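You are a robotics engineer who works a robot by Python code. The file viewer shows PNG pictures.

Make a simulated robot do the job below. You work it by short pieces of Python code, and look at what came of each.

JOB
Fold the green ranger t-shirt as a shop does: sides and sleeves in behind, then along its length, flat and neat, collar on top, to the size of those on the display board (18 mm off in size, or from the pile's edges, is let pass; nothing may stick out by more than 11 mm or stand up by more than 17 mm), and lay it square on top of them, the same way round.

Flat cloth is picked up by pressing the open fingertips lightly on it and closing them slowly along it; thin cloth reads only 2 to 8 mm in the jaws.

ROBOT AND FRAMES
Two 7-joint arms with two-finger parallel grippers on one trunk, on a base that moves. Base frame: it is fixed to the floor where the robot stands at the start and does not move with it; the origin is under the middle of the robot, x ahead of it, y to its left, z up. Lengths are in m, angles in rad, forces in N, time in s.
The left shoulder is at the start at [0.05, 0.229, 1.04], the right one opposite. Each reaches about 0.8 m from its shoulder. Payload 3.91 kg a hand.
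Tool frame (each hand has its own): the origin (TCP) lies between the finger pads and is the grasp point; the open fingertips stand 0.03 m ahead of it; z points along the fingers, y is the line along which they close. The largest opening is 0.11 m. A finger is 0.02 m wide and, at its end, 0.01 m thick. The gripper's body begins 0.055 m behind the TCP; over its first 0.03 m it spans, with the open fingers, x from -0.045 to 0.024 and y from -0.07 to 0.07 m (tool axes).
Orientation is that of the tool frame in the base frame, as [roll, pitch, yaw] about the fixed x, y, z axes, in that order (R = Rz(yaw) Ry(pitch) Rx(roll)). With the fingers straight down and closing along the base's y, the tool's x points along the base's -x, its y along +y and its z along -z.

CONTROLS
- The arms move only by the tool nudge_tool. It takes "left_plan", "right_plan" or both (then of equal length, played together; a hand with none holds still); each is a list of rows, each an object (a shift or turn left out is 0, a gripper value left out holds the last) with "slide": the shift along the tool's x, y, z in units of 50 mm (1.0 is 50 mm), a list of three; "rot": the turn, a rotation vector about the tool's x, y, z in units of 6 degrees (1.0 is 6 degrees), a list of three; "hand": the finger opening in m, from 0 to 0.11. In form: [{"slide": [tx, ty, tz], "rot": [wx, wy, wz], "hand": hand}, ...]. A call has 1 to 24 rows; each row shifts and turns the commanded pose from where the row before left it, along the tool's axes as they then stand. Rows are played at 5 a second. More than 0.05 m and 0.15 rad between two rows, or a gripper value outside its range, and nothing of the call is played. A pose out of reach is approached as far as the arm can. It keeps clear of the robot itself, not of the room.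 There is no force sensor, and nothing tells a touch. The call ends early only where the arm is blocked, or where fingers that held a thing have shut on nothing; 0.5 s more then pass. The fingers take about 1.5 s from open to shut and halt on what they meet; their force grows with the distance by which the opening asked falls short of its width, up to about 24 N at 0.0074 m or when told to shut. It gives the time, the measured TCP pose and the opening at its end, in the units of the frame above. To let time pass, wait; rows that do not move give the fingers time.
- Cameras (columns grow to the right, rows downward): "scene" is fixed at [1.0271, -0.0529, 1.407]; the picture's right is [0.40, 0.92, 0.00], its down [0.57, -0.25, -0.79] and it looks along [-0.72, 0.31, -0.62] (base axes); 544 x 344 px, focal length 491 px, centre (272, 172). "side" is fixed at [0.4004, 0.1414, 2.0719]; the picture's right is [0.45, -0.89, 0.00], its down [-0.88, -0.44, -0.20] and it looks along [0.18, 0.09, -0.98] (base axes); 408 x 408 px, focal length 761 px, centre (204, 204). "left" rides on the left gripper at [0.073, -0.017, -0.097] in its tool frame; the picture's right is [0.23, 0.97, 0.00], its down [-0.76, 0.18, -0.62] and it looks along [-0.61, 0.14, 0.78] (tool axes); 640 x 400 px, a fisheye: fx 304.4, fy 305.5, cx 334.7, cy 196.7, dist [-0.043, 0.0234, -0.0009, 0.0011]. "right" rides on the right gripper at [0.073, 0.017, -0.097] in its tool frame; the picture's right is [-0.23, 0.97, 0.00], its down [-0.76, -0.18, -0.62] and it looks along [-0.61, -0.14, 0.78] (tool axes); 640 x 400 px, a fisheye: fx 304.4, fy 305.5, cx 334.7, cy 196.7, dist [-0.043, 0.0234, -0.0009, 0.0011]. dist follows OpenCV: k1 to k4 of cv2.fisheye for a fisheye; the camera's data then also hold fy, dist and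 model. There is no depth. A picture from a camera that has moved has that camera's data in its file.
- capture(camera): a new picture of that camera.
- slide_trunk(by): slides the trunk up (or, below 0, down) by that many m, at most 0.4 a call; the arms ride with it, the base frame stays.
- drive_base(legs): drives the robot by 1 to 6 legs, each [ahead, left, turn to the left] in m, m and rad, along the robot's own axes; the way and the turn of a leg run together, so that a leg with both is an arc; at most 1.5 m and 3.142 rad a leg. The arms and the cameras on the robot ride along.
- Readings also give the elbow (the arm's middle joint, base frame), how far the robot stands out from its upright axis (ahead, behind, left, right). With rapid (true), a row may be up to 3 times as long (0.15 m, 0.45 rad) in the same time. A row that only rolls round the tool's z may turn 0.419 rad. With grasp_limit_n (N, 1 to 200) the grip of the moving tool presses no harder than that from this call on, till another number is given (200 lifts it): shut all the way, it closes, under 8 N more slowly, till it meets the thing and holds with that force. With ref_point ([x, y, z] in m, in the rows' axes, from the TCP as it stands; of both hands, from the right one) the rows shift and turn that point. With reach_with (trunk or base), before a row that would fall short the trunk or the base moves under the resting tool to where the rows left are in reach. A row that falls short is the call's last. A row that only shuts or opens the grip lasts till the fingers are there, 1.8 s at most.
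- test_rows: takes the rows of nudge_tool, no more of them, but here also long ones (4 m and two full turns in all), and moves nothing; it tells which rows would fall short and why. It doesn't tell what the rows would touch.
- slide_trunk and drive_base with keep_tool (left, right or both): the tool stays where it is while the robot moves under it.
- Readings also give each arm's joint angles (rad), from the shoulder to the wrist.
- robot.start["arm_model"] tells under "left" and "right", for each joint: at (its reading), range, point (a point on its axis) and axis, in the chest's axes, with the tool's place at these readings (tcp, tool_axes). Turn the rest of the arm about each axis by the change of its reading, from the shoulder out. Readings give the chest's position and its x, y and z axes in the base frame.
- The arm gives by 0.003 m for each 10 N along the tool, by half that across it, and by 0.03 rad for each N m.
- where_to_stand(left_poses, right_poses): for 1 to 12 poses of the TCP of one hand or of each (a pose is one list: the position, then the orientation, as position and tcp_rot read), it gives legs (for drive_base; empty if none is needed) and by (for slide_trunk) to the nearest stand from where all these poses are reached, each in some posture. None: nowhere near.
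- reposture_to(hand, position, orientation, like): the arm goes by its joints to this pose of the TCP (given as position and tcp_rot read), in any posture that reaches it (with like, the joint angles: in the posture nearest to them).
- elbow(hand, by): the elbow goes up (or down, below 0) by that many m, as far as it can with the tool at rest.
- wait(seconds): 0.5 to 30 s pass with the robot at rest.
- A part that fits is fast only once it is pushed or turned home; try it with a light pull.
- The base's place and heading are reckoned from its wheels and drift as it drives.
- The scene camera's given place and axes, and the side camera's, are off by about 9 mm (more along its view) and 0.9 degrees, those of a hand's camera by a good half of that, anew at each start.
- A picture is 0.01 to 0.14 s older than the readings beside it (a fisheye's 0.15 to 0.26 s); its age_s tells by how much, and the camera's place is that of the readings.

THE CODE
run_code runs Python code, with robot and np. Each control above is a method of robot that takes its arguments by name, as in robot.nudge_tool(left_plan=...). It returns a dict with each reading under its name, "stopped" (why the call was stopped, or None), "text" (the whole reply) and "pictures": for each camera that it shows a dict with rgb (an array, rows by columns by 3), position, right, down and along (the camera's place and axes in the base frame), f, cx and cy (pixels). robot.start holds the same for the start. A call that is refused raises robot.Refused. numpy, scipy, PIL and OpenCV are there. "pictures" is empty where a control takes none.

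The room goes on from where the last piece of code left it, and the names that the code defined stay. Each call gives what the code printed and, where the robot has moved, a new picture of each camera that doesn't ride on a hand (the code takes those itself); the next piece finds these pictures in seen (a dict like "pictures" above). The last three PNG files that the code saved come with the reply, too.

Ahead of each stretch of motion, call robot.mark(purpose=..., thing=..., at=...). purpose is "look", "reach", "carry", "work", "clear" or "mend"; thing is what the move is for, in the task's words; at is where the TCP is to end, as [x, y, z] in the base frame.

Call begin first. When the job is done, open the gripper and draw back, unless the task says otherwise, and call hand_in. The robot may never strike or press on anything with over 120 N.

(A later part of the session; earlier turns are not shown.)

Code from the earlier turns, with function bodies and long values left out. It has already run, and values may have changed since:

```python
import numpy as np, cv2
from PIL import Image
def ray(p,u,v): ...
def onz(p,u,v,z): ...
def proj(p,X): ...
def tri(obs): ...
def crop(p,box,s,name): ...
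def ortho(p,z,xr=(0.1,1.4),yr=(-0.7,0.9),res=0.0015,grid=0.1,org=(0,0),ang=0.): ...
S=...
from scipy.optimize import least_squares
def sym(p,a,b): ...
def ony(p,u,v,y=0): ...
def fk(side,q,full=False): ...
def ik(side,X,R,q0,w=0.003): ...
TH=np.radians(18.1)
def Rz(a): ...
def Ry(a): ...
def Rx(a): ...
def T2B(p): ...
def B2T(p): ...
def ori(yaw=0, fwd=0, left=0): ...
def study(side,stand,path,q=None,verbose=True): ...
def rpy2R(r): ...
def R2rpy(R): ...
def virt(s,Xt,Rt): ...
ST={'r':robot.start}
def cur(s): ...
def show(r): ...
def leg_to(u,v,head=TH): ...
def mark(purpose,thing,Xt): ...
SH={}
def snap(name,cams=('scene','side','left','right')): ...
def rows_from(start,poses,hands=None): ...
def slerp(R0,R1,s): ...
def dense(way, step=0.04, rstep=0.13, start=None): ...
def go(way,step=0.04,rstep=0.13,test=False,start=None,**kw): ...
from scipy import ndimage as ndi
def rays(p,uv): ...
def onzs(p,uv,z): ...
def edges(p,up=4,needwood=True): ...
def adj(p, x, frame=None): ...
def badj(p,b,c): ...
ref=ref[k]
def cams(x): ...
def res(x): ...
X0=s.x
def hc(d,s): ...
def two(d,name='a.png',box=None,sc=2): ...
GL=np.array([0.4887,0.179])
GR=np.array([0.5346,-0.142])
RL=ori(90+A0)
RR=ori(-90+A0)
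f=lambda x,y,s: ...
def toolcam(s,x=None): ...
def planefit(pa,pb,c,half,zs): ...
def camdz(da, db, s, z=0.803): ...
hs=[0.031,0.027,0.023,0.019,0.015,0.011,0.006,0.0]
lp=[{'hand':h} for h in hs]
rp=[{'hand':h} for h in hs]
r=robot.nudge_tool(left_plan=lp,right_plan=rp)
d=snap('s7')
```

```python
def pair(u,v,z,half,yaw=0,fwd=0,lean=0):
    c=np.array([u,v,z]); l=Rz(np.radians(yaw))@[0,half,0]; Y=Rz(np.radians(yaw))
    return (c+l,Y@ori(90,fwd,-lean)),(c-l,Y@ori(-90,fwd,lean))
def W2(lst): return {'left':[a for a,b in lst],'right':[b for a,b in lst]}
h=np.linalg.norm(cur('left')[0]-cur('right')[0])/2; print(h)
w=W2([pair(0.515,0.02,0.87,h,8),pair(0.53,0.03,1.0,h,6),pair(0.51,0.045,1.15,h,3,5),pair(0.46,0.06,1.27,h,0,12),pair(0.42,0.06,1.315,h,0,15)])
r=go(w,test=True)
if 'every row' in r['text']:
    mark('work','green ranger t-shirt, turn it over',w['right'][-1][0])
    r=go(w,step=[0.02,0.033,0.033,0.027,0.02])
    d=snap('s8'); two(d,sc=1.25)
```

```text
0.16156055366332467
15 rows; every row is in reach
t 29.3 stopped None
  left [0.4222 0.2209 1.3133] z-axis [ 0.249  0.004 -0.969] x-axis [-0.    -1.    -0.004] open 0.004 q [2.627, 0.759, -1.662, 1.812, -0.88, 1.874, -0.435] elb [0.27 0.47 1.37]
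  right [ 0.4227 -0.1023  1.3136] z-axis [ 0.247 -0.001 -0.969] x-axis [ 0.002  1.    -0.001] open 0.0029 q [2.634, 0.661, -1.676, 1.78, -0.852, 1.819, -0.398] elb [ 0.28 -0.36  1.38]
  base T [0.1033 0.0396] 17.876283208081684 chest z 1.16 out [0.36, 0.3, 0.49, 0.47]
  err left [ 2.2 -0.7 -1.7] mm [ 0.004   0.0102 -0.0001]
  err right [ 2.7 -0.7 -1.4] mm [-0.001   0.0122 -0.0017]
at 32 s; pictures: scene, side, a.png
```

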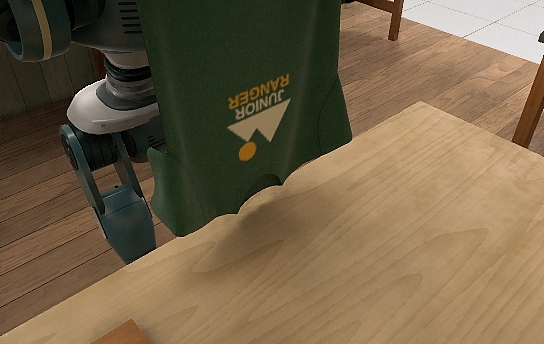

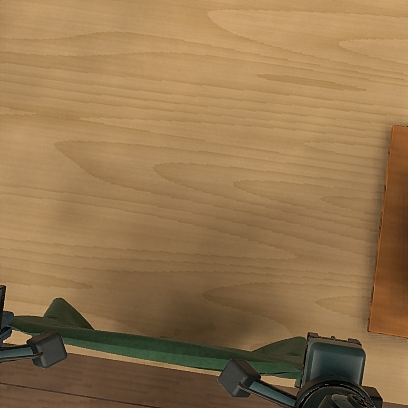

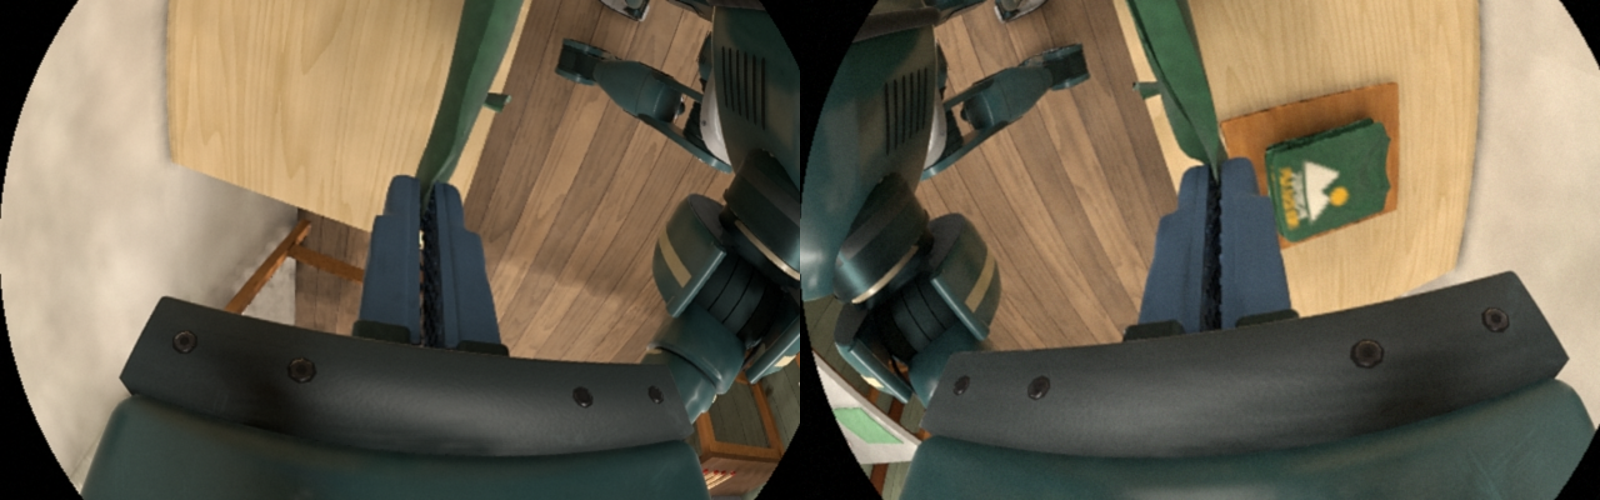

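```python
crop(SH['s8']['scene'],(120,80,380,260),4,'b.png')
w=W2([pair(0.385,0.06,1.30,h,0,15),pair(0.372,0.06,1.27,h,0,15),pair(0.385,0.06,1.245,h,0,14),pair(0.46,0.06,1.225,h,0,10),pair(0.545,0.06,1.19,h,0,6),pair(0.61,0.06,1.135,h,0,3)])
r=go(w,test=True)
if 'every row' in r['text']:
    mark('work','green ranger t-shirt, lay it face down',w['right'][-1][0])
    r=go(w,step=[0.014,0.017,0.015,0.02,0.024,0.022])
    d=snap('s9'); two(d,sc=1.25)
```

```text
12 rows; every row is in reach
t 38.9 stopped None
  left [0.6103 0.2209 1.1347] z-axis [ 0.063 -0.002 -0.998] x-axis [-0.002 -1.     0.002] open 0.004 q [2.128, 0.595, -1.885, 1.473, -1.166, 1.588, -0.749] elb [0.38 0.43 1.3 ]
  right [ 0.6103 -0.101   1.1349] z-axis [ 0.063 -0.002 -0.998] x-axis [-0.001  1.    -0.002] open 0.0029 q [2.138, 0.492, -1.904, 1.436, -1.126, 1.559, -0.71] elb [ 0.39 -0.32  1.31]
  base T [0.1033 0.0396] 17.876283208081684 chest z 1.1609 out [0.56, 0.3, 0.46, 0.43]
  err left [ 0.3 -0.6 -0.3] mm [-0.002  -0.0102 -0.0021]
  err right [ 0.3  0.6 -0.1] mm [-0.002  -0.0102  0.0013]
at 40 s; pictures: scene, side, b.png, a.png
```

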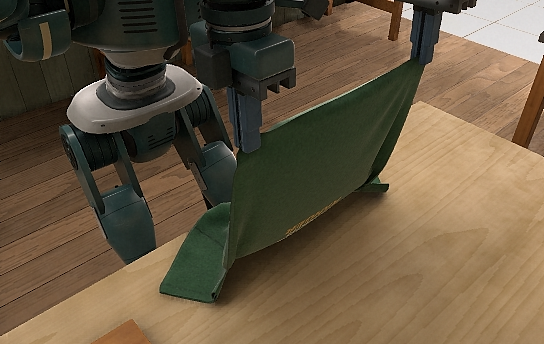

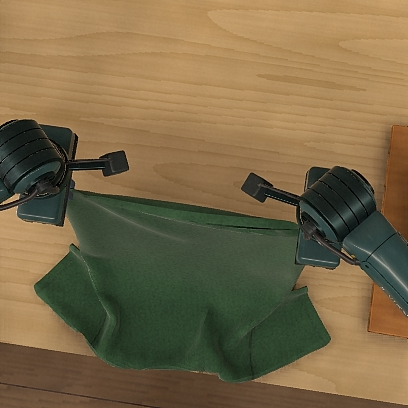

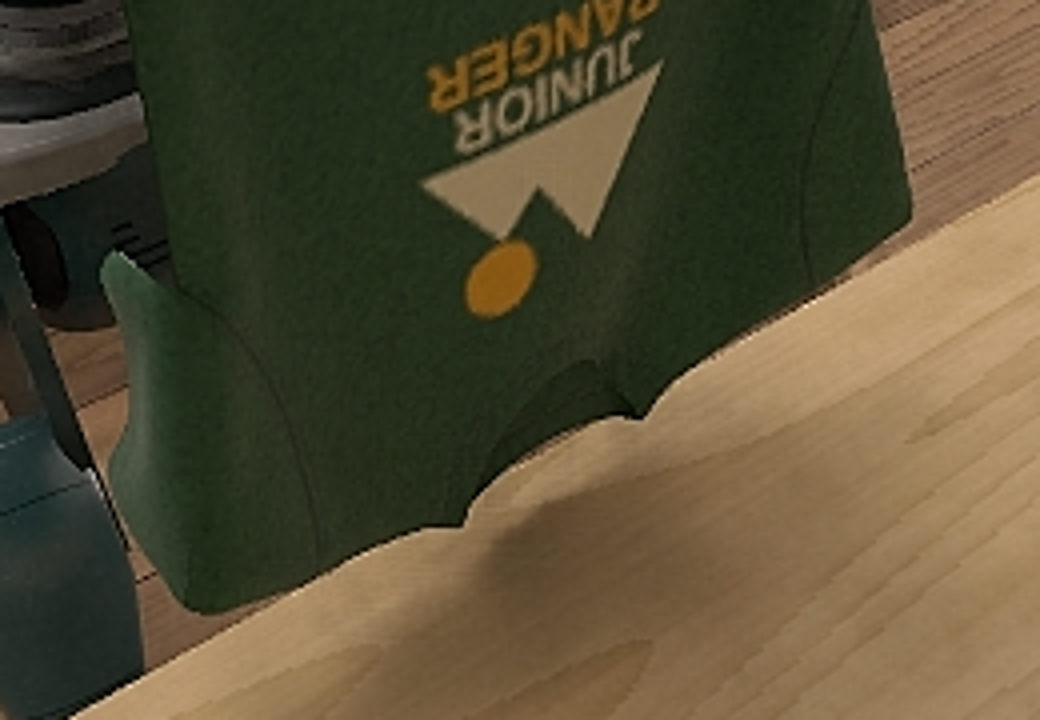

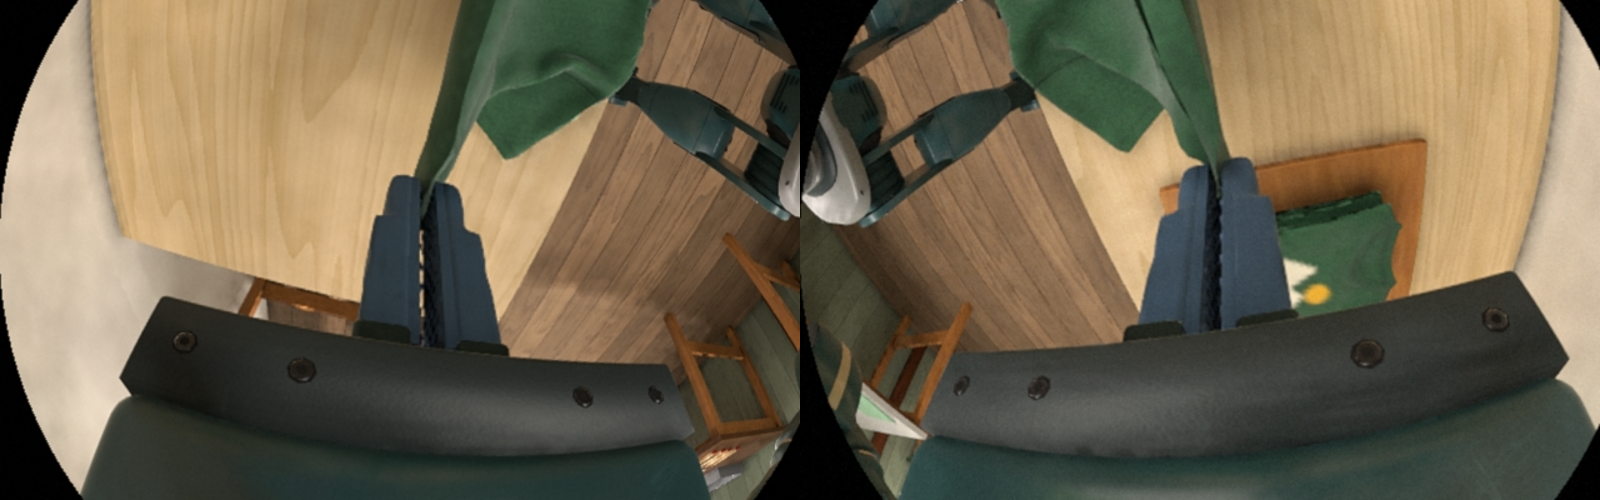

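```python
r=robot.capture(camera='side'); print(list(r.keys()))
if 'left_position' in r: show(r)
d=SH['s9']
crop(d['side'],(20,170,360,400),4,'a.png'); crop(d['scene'],(140,120,420,320),5,'b.png')
two(d,'c.png',box=(140,0,540,160),sc=2.4)
```

```text
['stopped', 'text', 'taken', 'pictures']
at 40 s; pictures: a.png, b.png, c.png
```

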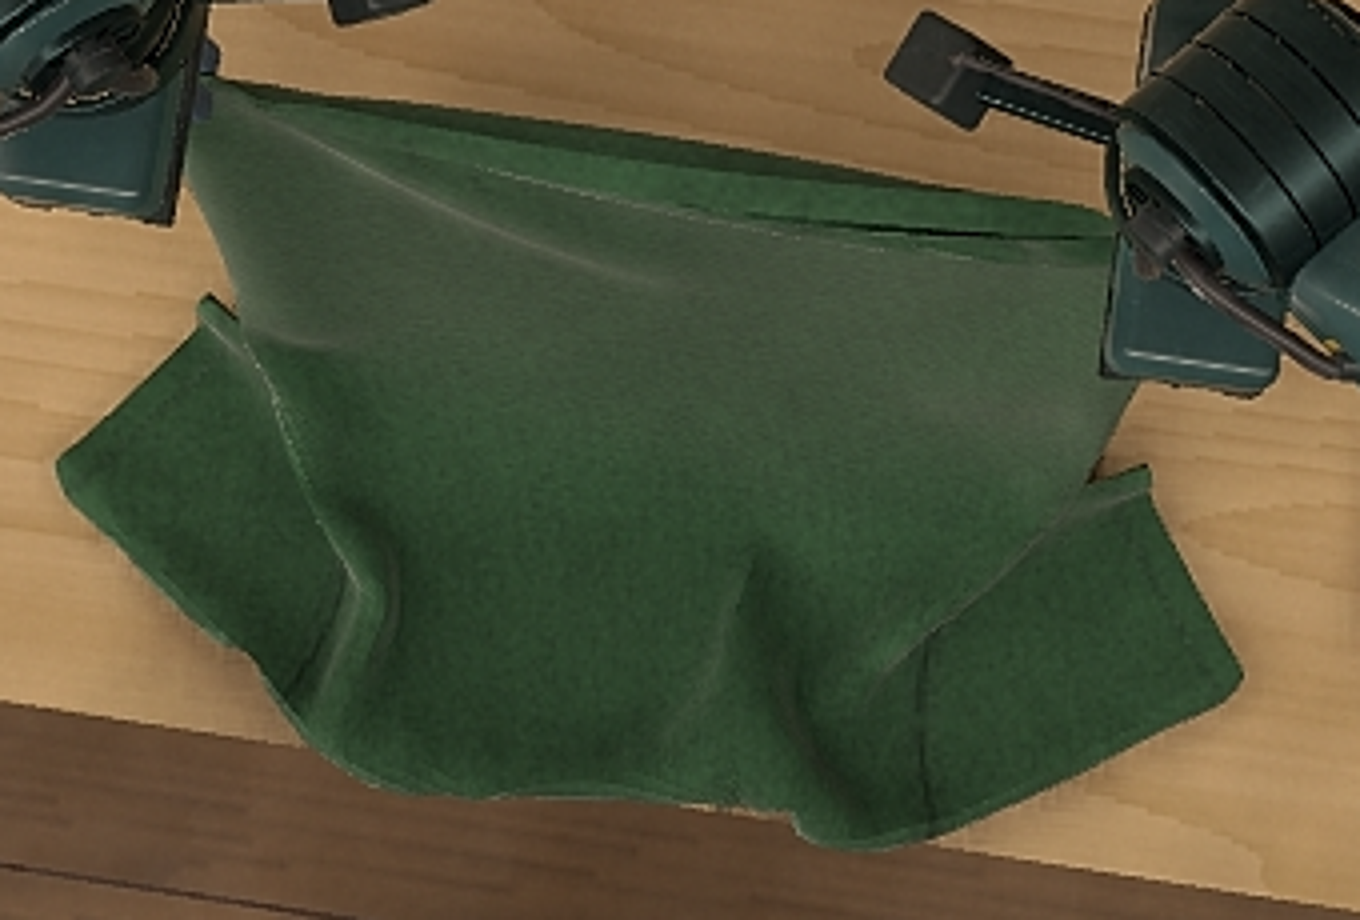

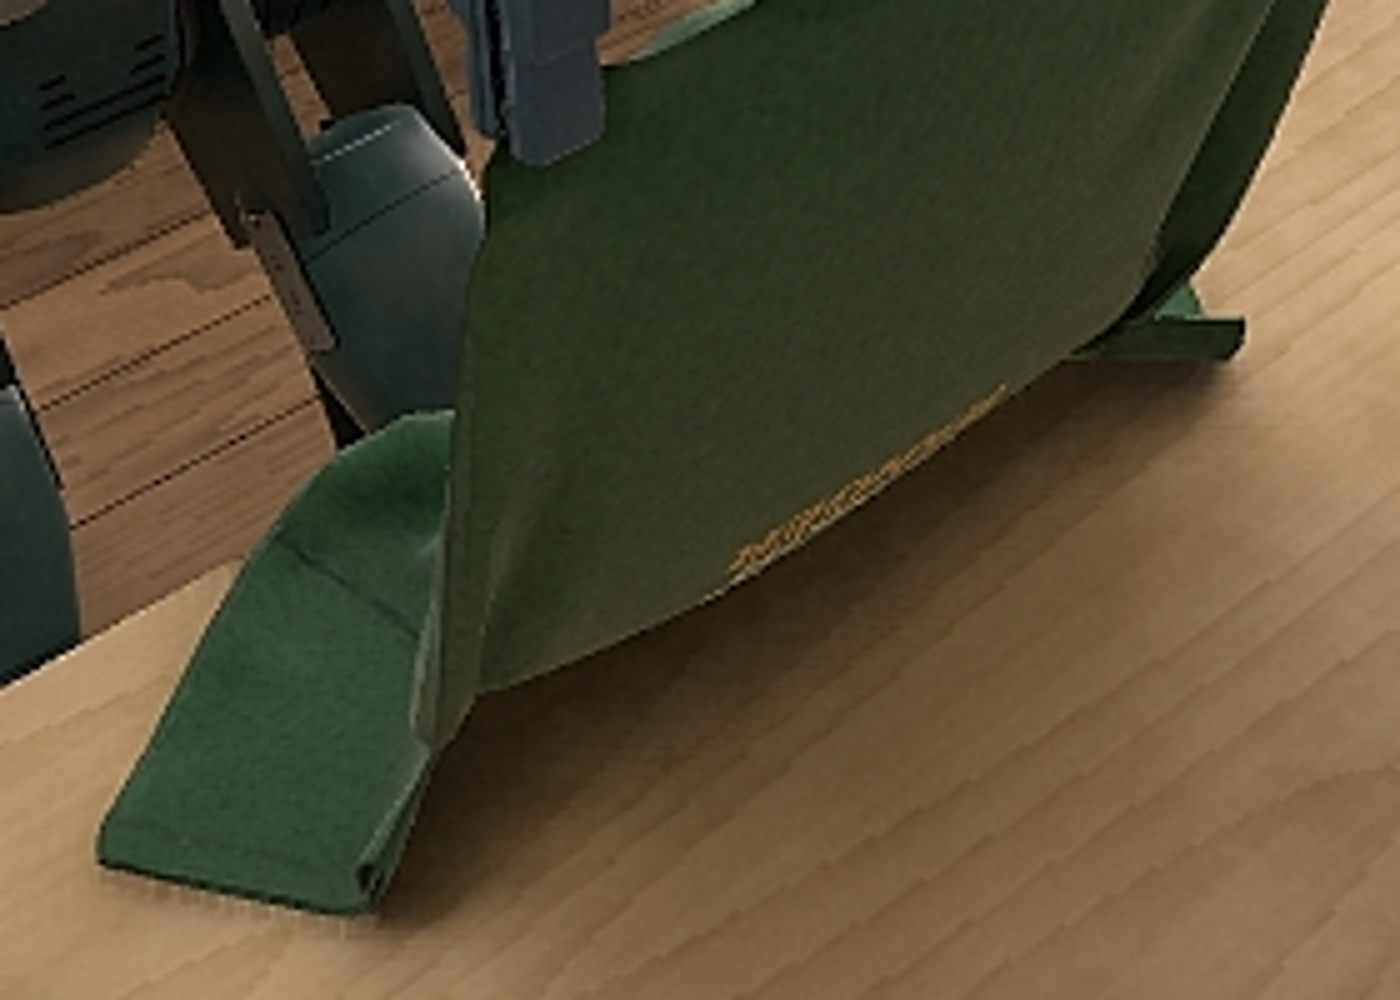

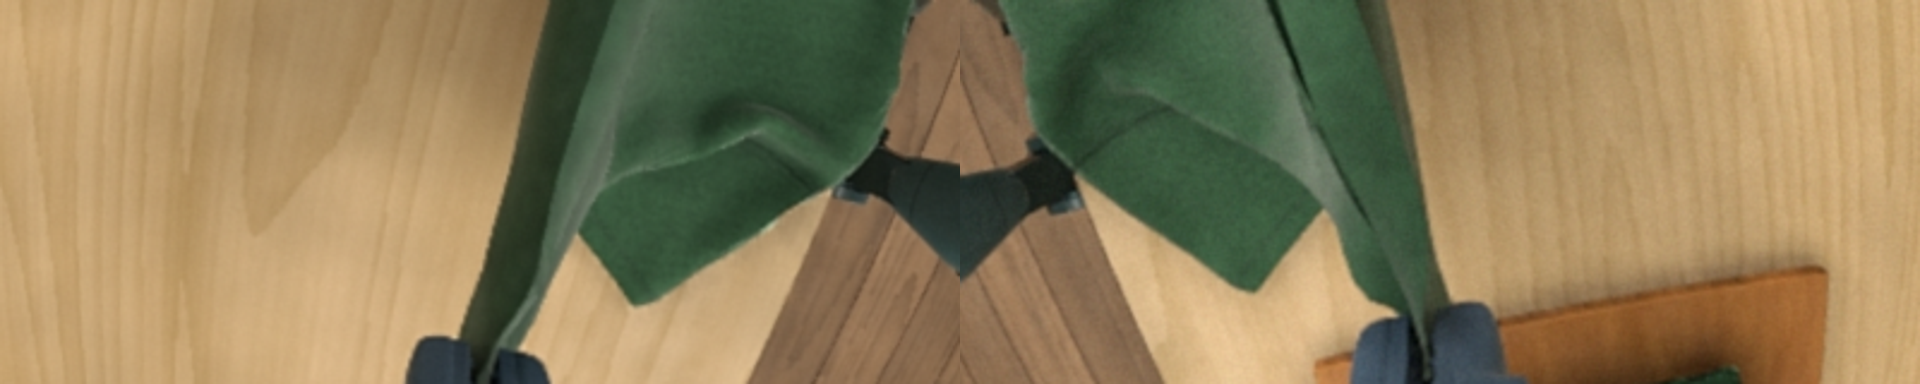

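```python
ims=[]
for n in ['s3','s8','s9']:
    p=hc(SH[n],'left'); im=cv2.resize(p['rgb'],None,fx=2,fy=2,interpolation=cv2.INTER_CUBIC)
    for u,col in [(0.203,(0,255,255)),(0.253,(255,255,0)),(0.303,(255,0,0))]:
        zs=np.arange(0.3,0.91,0.1); uv=proj(p,np.array([T2B((u,0.04+0.12,z)) for z in zs]))*2
        cv2.polylines(im,[uv.astype(np.int32)],False,col,1)
        for z,q in zip(zs,uv): cv2.circle(im,tuple(int(a) for a in q),2,col,-1); cv2.putText(im,'%d'%round(z*10),tuple(int(a) for a in q),0,0.4,col,1)
    ims.append(im[0:520,760:1280])
Image.fromarray(np.hstack(ims)).save('a.png')
```

```text
at 40 s; pictures: a.png
```

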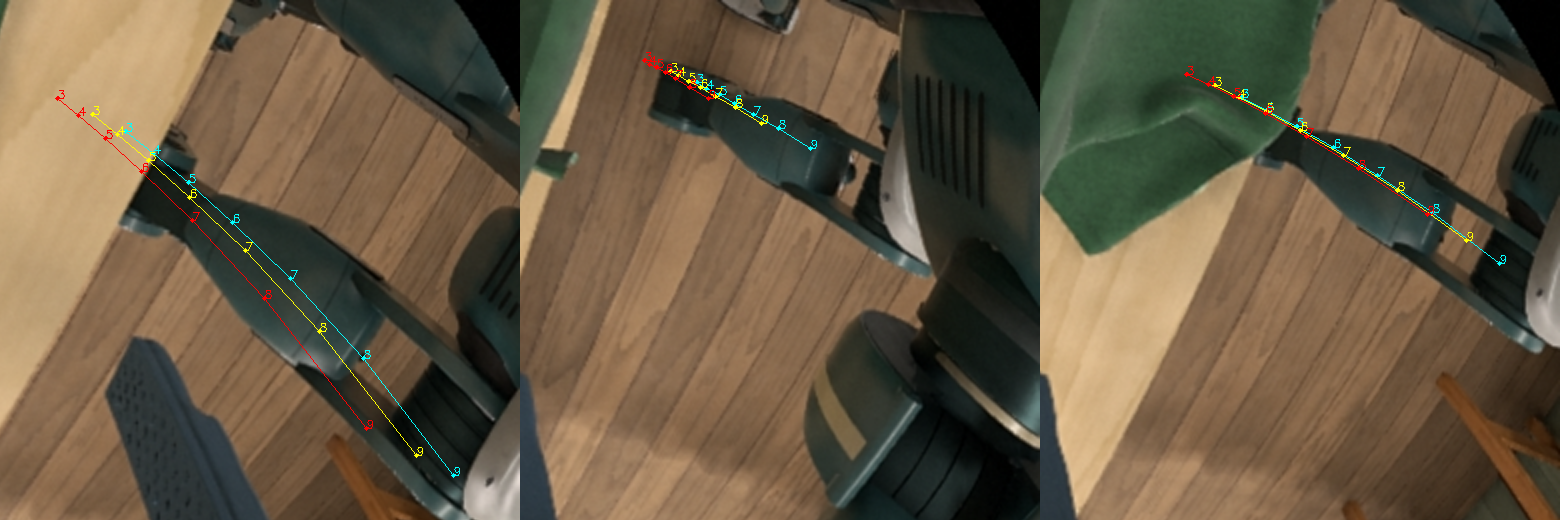

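```python
mark('work','green ranger t-shirt, lay it face down',(0.82,-0.10,0.87))
r=robot.drive_base(legs=[leg_to(0.235,0.06)],keep_tool='both'); show(r)
w=W2([pair(0.66,0.06,1.085,h,0,0),pair(0.715,0.06,1.02,h,0,0),pair(0.775,0.06,0.935,h,0,0),pair(0.82,0.06,0.87,h,0,0)])
r=go({s:w[s]+[W2([pair(0.87,0.06,0.84,h,0,0)])[s][0]] for s in w},test=True)
if not ST['r']['stopped']:
    r=go(w,step=0.024)
    d=snap('s10'); two(d,sc=1.25); crop(d['side'],(0,60,408,408),3,'b.png')
```

```text
t 43.5 stopped None
  left [0.6102 0.2194 1.1349] z-axis [ 0.056 -0.    -0.998] x-axis [-0.005 -1.    -0.   ] open 0.004 q [2.286, 0.752, -1.855, 1.995, -1.068, 1.55, -0.405] elb [0.47 0.49 1.31]
  right [ 0.6098 -0.1028  1.1353] z-axis [ 0.058  0.003 -0.998] x-axis [0.004 1.    0.003] open 0.0029 q [2.318, 0.77, -1.894, 2.0, -1.059, 1.538, -0.428] elb [ 0.46 -0.37  1.32]
  base T [0.2326 0.0639] 17.933578987594768 chest z 1.1611 out [0.44, 0.3, 0.49, 0.5]
12 rows; every row is in reach
t 47.5 stopped None
  left [0.82   0.2217 0.8706] z-axis [ 0.004 -0.002 -1.   ] x-axis [-0.002 -1.     0.002] open 0.004 q [1.593, 0.337, -2.007, 1.026, -1.321, 1.216, -0.929] elb [0.58 0.38 1.16]
  right [ 0.8192 -0.1021  0.8691] z-axis [-0.002  0.003 -1.   ] x-axis [-0.     1.     0.003] open 0.0029 q [1.599, 0.337, -2.025, 1.021, -1.3, 1.21, -0.946] elb [ 0.58 -0.25  1.16]
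  base T [0.2327 0.0639] 17.933578987594768 chest z 1.1607 out [0.65, 0.3, 0.39, 0.39]
  err left [-0.   0.2  0.6] mm [-0.002  -0.0036 -0.0021]
  err right [-0.8 -0.5 -0.9] mm [0.003  0.0016 0.0003]
at 48 s; pictures: scene, side, a.png, b.png
```

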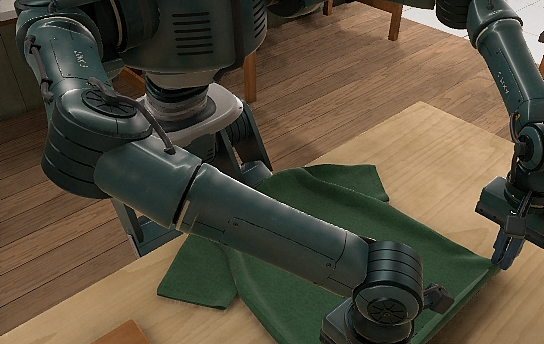

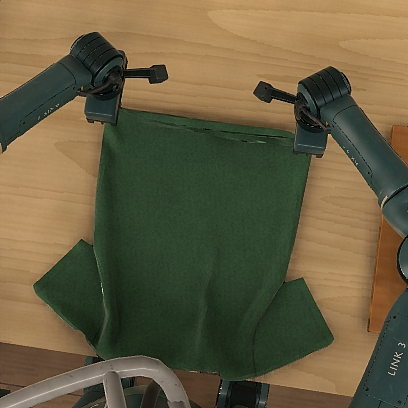

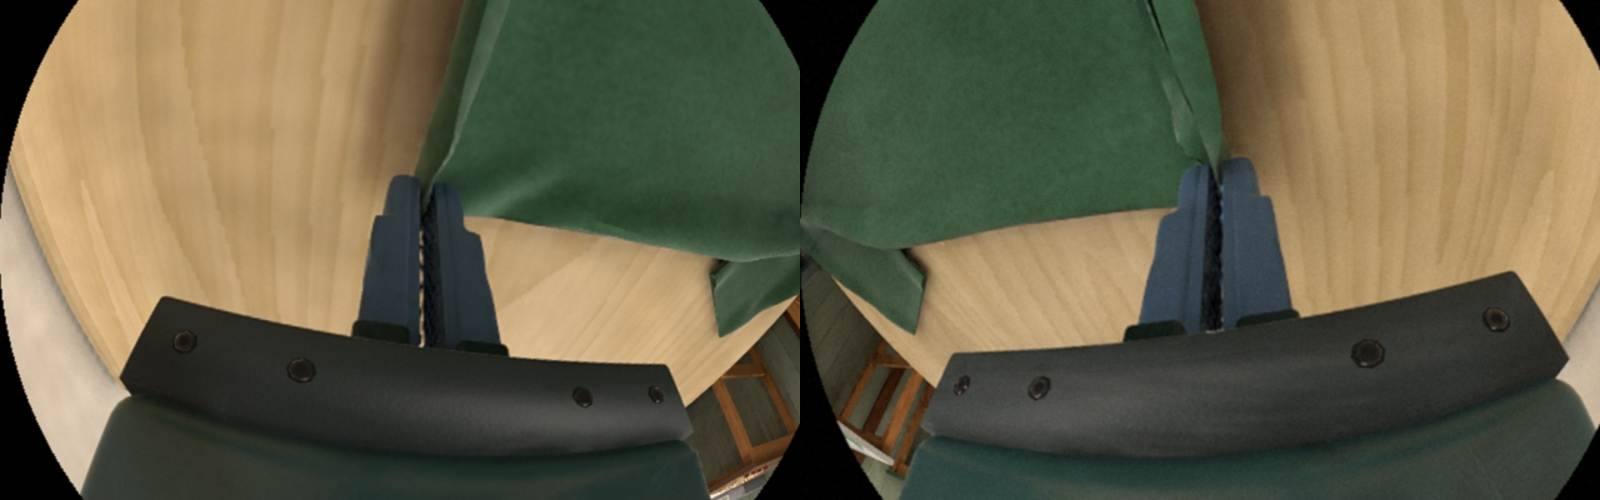

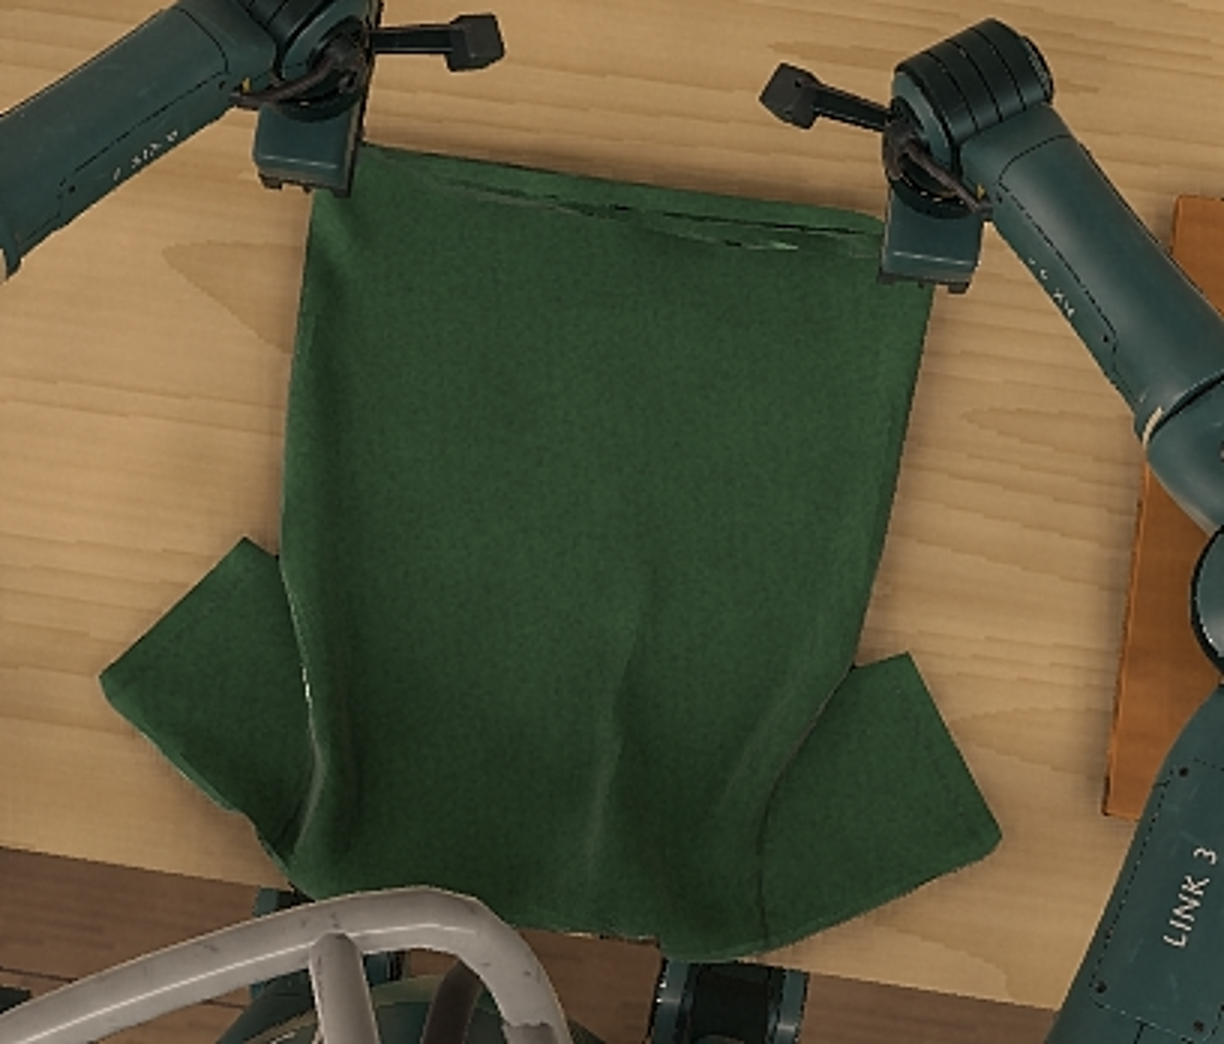

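```python
w=W2([pair(0.85,0.06,0.852,h,0,0),pair(0.872,0.06,0.843,h,0,0)])
mark('work','green ranger t-shirt, lay it face down',w['right'][-1][0])
r=go(w,step=0.012)
d=snap('s11'); crop(d['side'],(0,60,408,408),3,'b.png'); crop(d['scene'],(140,120,440,344),4,'a.png')
```

```text
t 49.2 stopped None
  left [0.8716 0.2213 0.8429] z-axis [-0.002  0.    -1.   ] x-axis [-0.002 -1.     0.   ] open 0.004 q [1.421, 0.044, -1.946, 0.346, -1.26, 1.304, -1.283] elb [0.59 0.29 1.11]
  right [ 0.8722 -0.1019  0.8444] z-axis [ 0.004 -0.    -1.   ] x-axis [ 0.002  1.    -0.   ] open 0.0029 q [1.428, 0.052, -1.962, 0.354, -1.244, 1.299, -1.286] elb [ 0.59 -0.16  1.11]
  base T [0.2327 0.0639] 17.933578987594768 chest z 1.1607 out [0.7, 0.3, 0.3, 0.3]
  err left [-0.4 -0.3 -0.1] mm [ 0.      0.0016 -0.0021]
  err right [ 0.2 -0.4  1.4] mm [-0.     -0.0036 -0.0017]
at 49 s; pictures: scene, side, b.png, a.png
```

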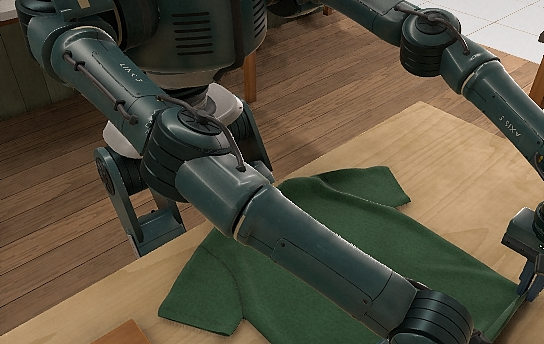

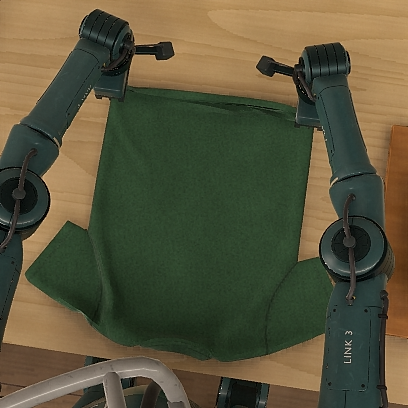

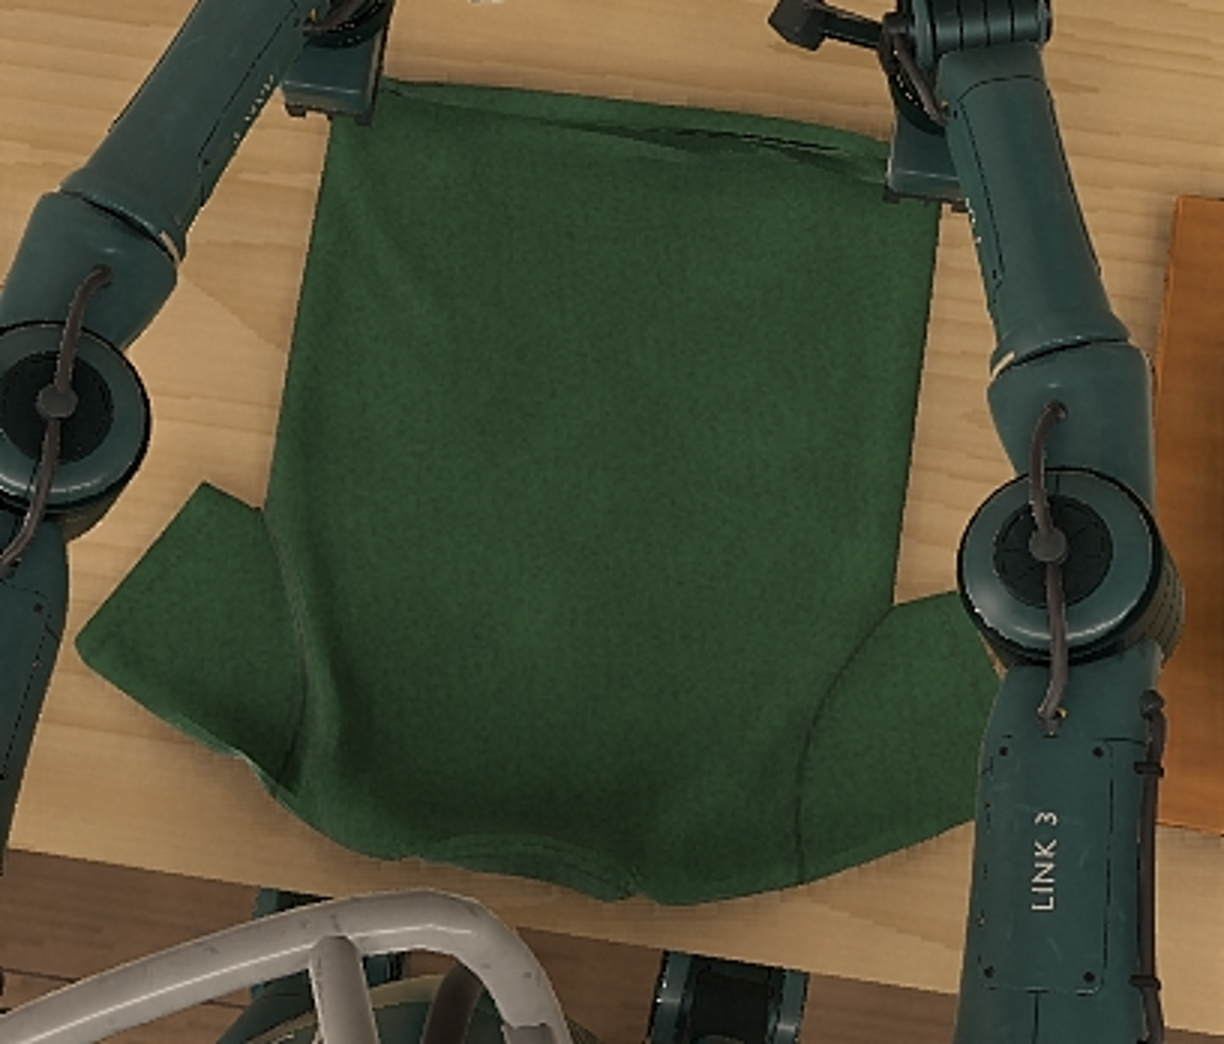

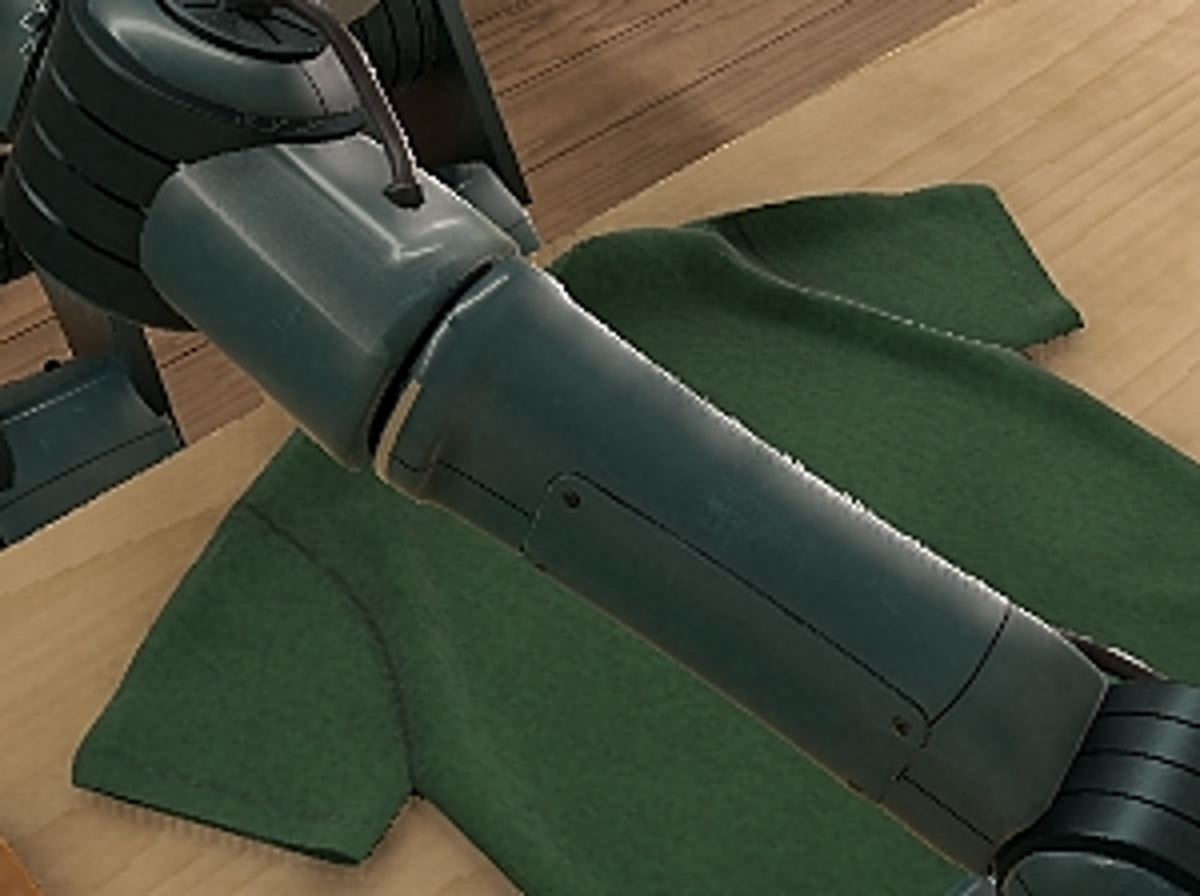

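```python
mark('clear','green ranger t-shirt, hem',(0.86,-0.11,0.90))
w=W2([pair(0.874,0.06,0.846,h),pair(0.874,0.06,0.86,h),pair(0.865,0.06,0.90,h)])
w={s:[(*a,0.036) for a in w[s]] for s in w}
r=robot.nudge_tool(left_plan=[{'hand':0.036}],right_plan=[{'hand':0.036}]); ST['r']=r
w['left']=w['left'][1:]+[((0.75,0.27,0.95),ori(60),0.036),((0.60,0.335,0.96),ori(32),0.036)]
w['right']=w['right'][1:]+[((0.75,-0.15,0.95),ori(-60),0.036),((0.60,-0.205,0.96),ori(-32),0.036)]
r=go(w,step=[0.014,0.02,0.04,0.04])
d=snap('s12'); crop(d['side'],(0,60,408,408),3,'b.png'); crop(d['scene'],(140,120,440,344),4,'a.png'); two(d,'c.png',sc=1.4)
```

```text
t 54.0 stopped None
  left [0.6014 0.3358 0.9603] z-axis [ 0.001 -0.001 -1.   ] x-axis [-0.852 -0.524 -0.   ] open 0.036 q [1.972, 1.152, -2.068, 2.162, -1.508, 1.375, -1.621] elb [0.42 0.57 1.21]
  right [ 0.6001 -0.2052  0.9605] z-axis [-0.001  0.002 -1.   ] x-axis [-0.848  0.53   0.002] open 0.036 q [2.012, 1.119, -2.115, 2.164, -1.491, 1.347, -1.602] elb [ 0.42 -0.44  1.21]
  base T [0.2327 0.0639] 17.933578987594768 chest z 1.1601 out [0.42, 0.3, 0.57, 0.57]
  err left [1.4 0.8 0.3] mm [-0.0014 -0.0008 -0.0068]
  err right [ 0.1 -0.2  0.5] mm [0.0024 0.0009 0.    ]
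at 54 s; pictures: scene, side, b.png, a.png, c.png
```

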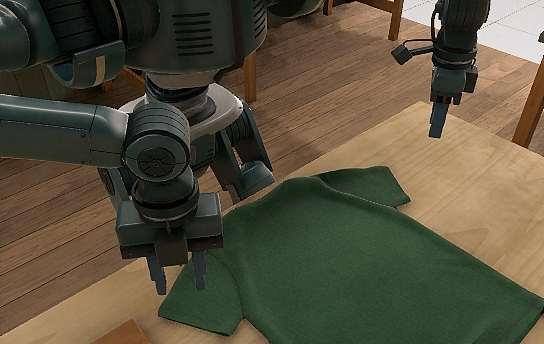

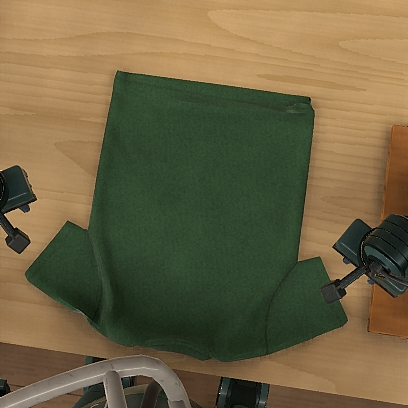

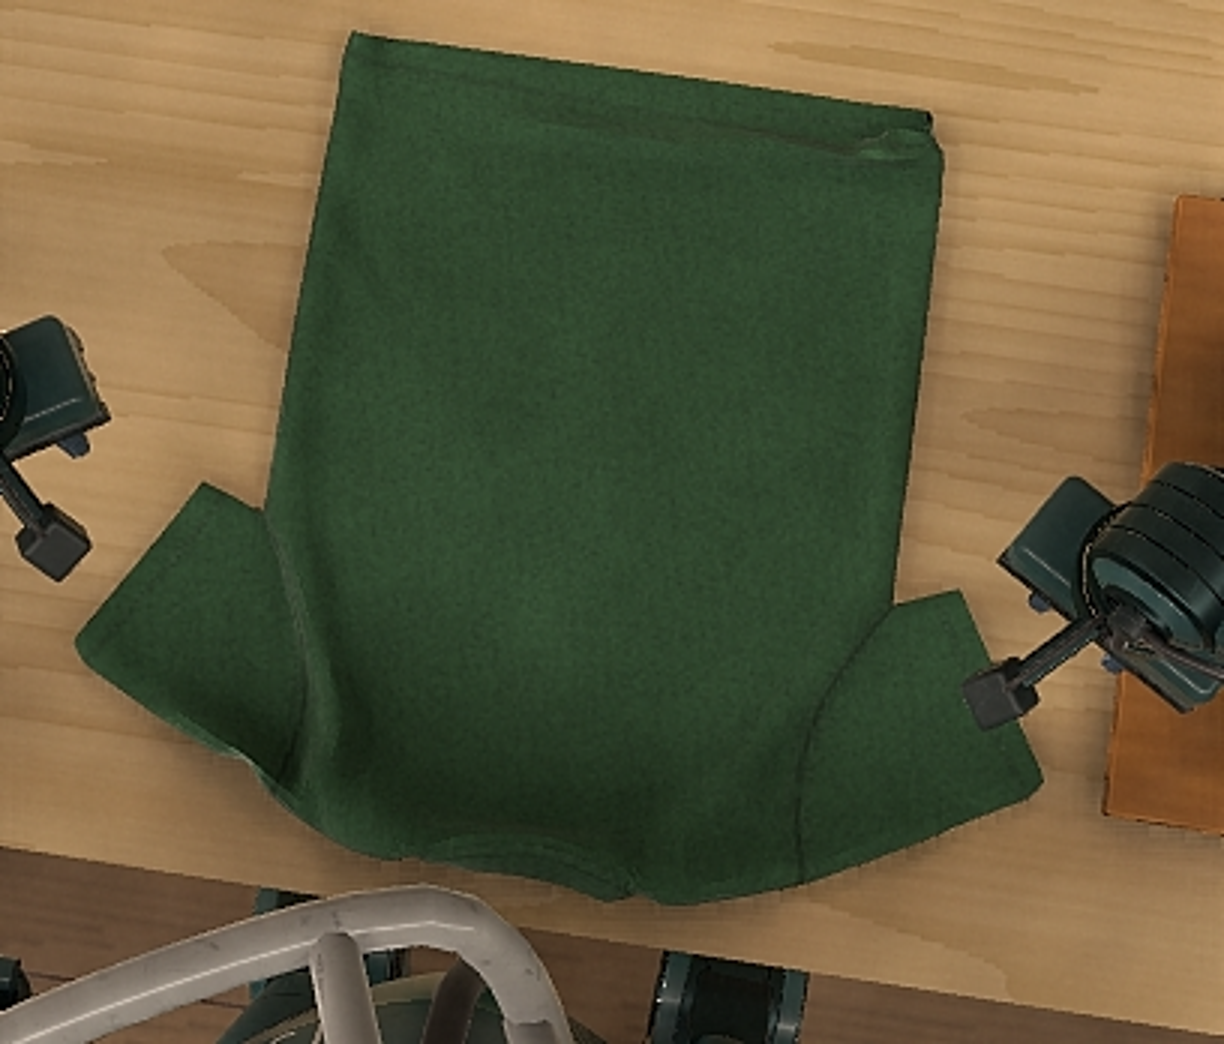

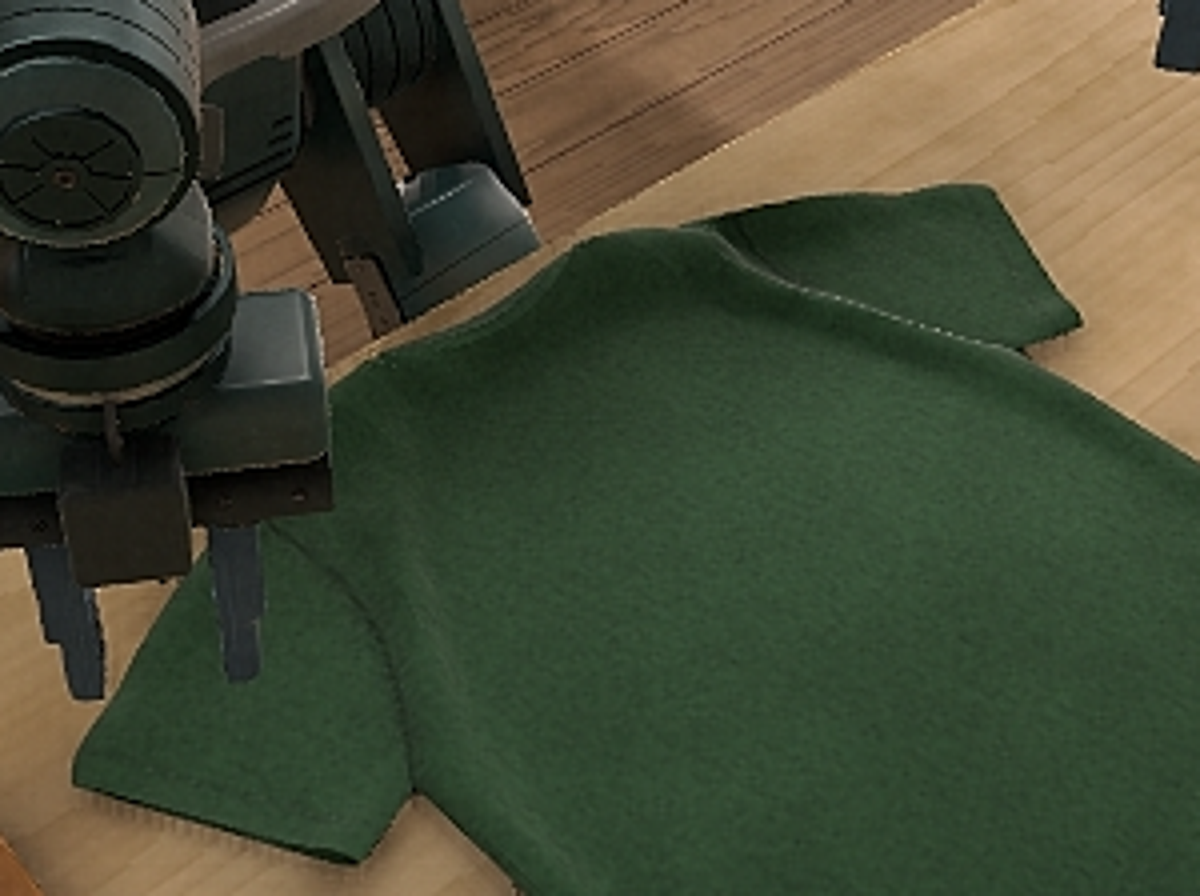

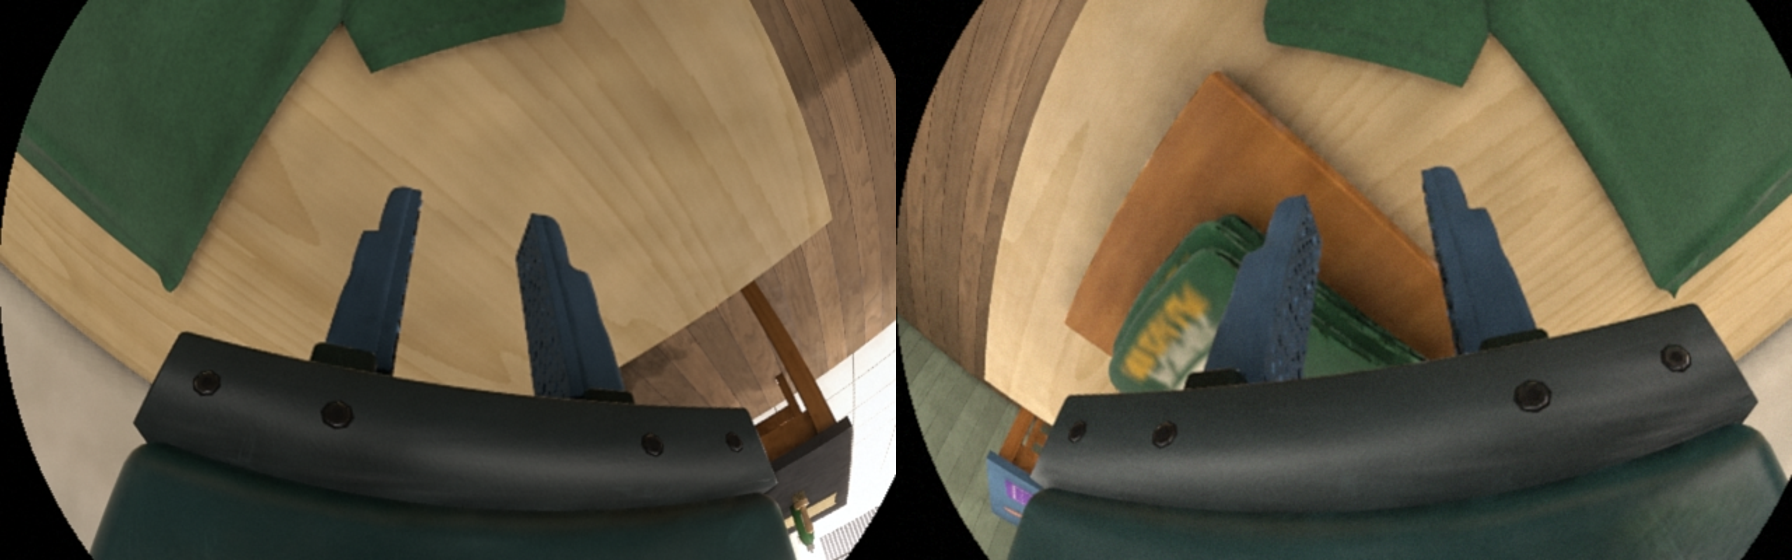

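```python
def sidec(d): return adj(d['side'],X0[1:7])
def scenec(d): return adj(d['scene'],X0[7:13])
ZT=0.803; ZC=0.807
OUT=B2T(onzs(sidec(SH['s0']),ref,ZC).T).T[:,:2]
hL,hR=B2T(onz(sidec(SH['s0']),298/3,941/3,ZC))[:2],B2T(onz(sidec(SH['s0']),956/3,961/3,ZC))[:2]
o=(hL+hR)/2; l=(hL-hR)/np.linalg.norm(hL-hR); a=np.array([l[1],-l[0]])
TPL=np.c_[(OUT-o)@a,(OUT-o)@l]
KP={k:np.array([(B2T(onz(sidec(SH['s0']),u/3,v/3,ZC))[:2]-o)@a,(B2T(onz(sidec(SH['s0']),u/3,v/3,ZC))[:2]-o)@l]) for k,(u,v) in S.items()}
print(KP)
def top(p,z=ZC,xr=(0.33,0.95),yr=(-0.28,0.40),res=0.0006,grid=0.05,curves=(),name='a.png'):
    im=ortho(p,z,xr=xr,yr=yr,res=res,grid=grid,ang=TH)
    for c in curves:
        pts=np.c_[(yr[1]-c[:,1])/res,(xr[1]-c[:,0])/res].astype(np.int32)
        for q in pts[::6] if len(pts)>50 else []: cv2.circle(im,tuple(int(a) for a in q),1,(255,60,60),-1)
        if len(pts)<=50: cv2.polylines(im,[pts],True,(255,60,60),1)
    if name: Image.fromarray(im).save(name)
    return im
def tpl(u,v,ang=0):
    R=Rz(np.radians(ang))[:2,:2]; return (R@np.c_[-TPL[:,0],TPL[:,1]].T).T+[u,v]
_=top(sidec(SH['s12']),curves=[tpl(0.897,0.062,0)])
crop(SH['s12']['side'],(60,290,280,380),6,'b.png')
```

```text
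{'hemL': array([0.    , 0.1803]), 'hemR': array([ 0.    , -0.1803]), 'pitL': array([0.2892, 0.1809]), 'pitR': array([ 0.2874, -0.1792]), 'slLlo': array([0.2738, 0.2174]), 'slLhi': array([0.3707, 0.2792]), 'slRlo': array([ 0.2749, -0.2163]), 'slRhi': array([ 0.372 , -0.2771]), 'shL': array([0.4467, 0.1532]), 'shR': array([ 0.4489, -0.1511]), 'nL': array([0.4936, 0.0584]), 'nR': array([ 0.4938, -0.0558]), 'nmid': array([0.4769, 0.0017]), 'txtL': array([0.2489, 0.0623]), 'txtR': array([ 0.2502, -0.0597]), 'sun': array([ 0.3616, -0.0286]), 'b1': array([-0.0154, -0.261 ]), 'b2': array([ 0.3378, -0.3065])}
at 54 s; pictures: a.png, b.png
```

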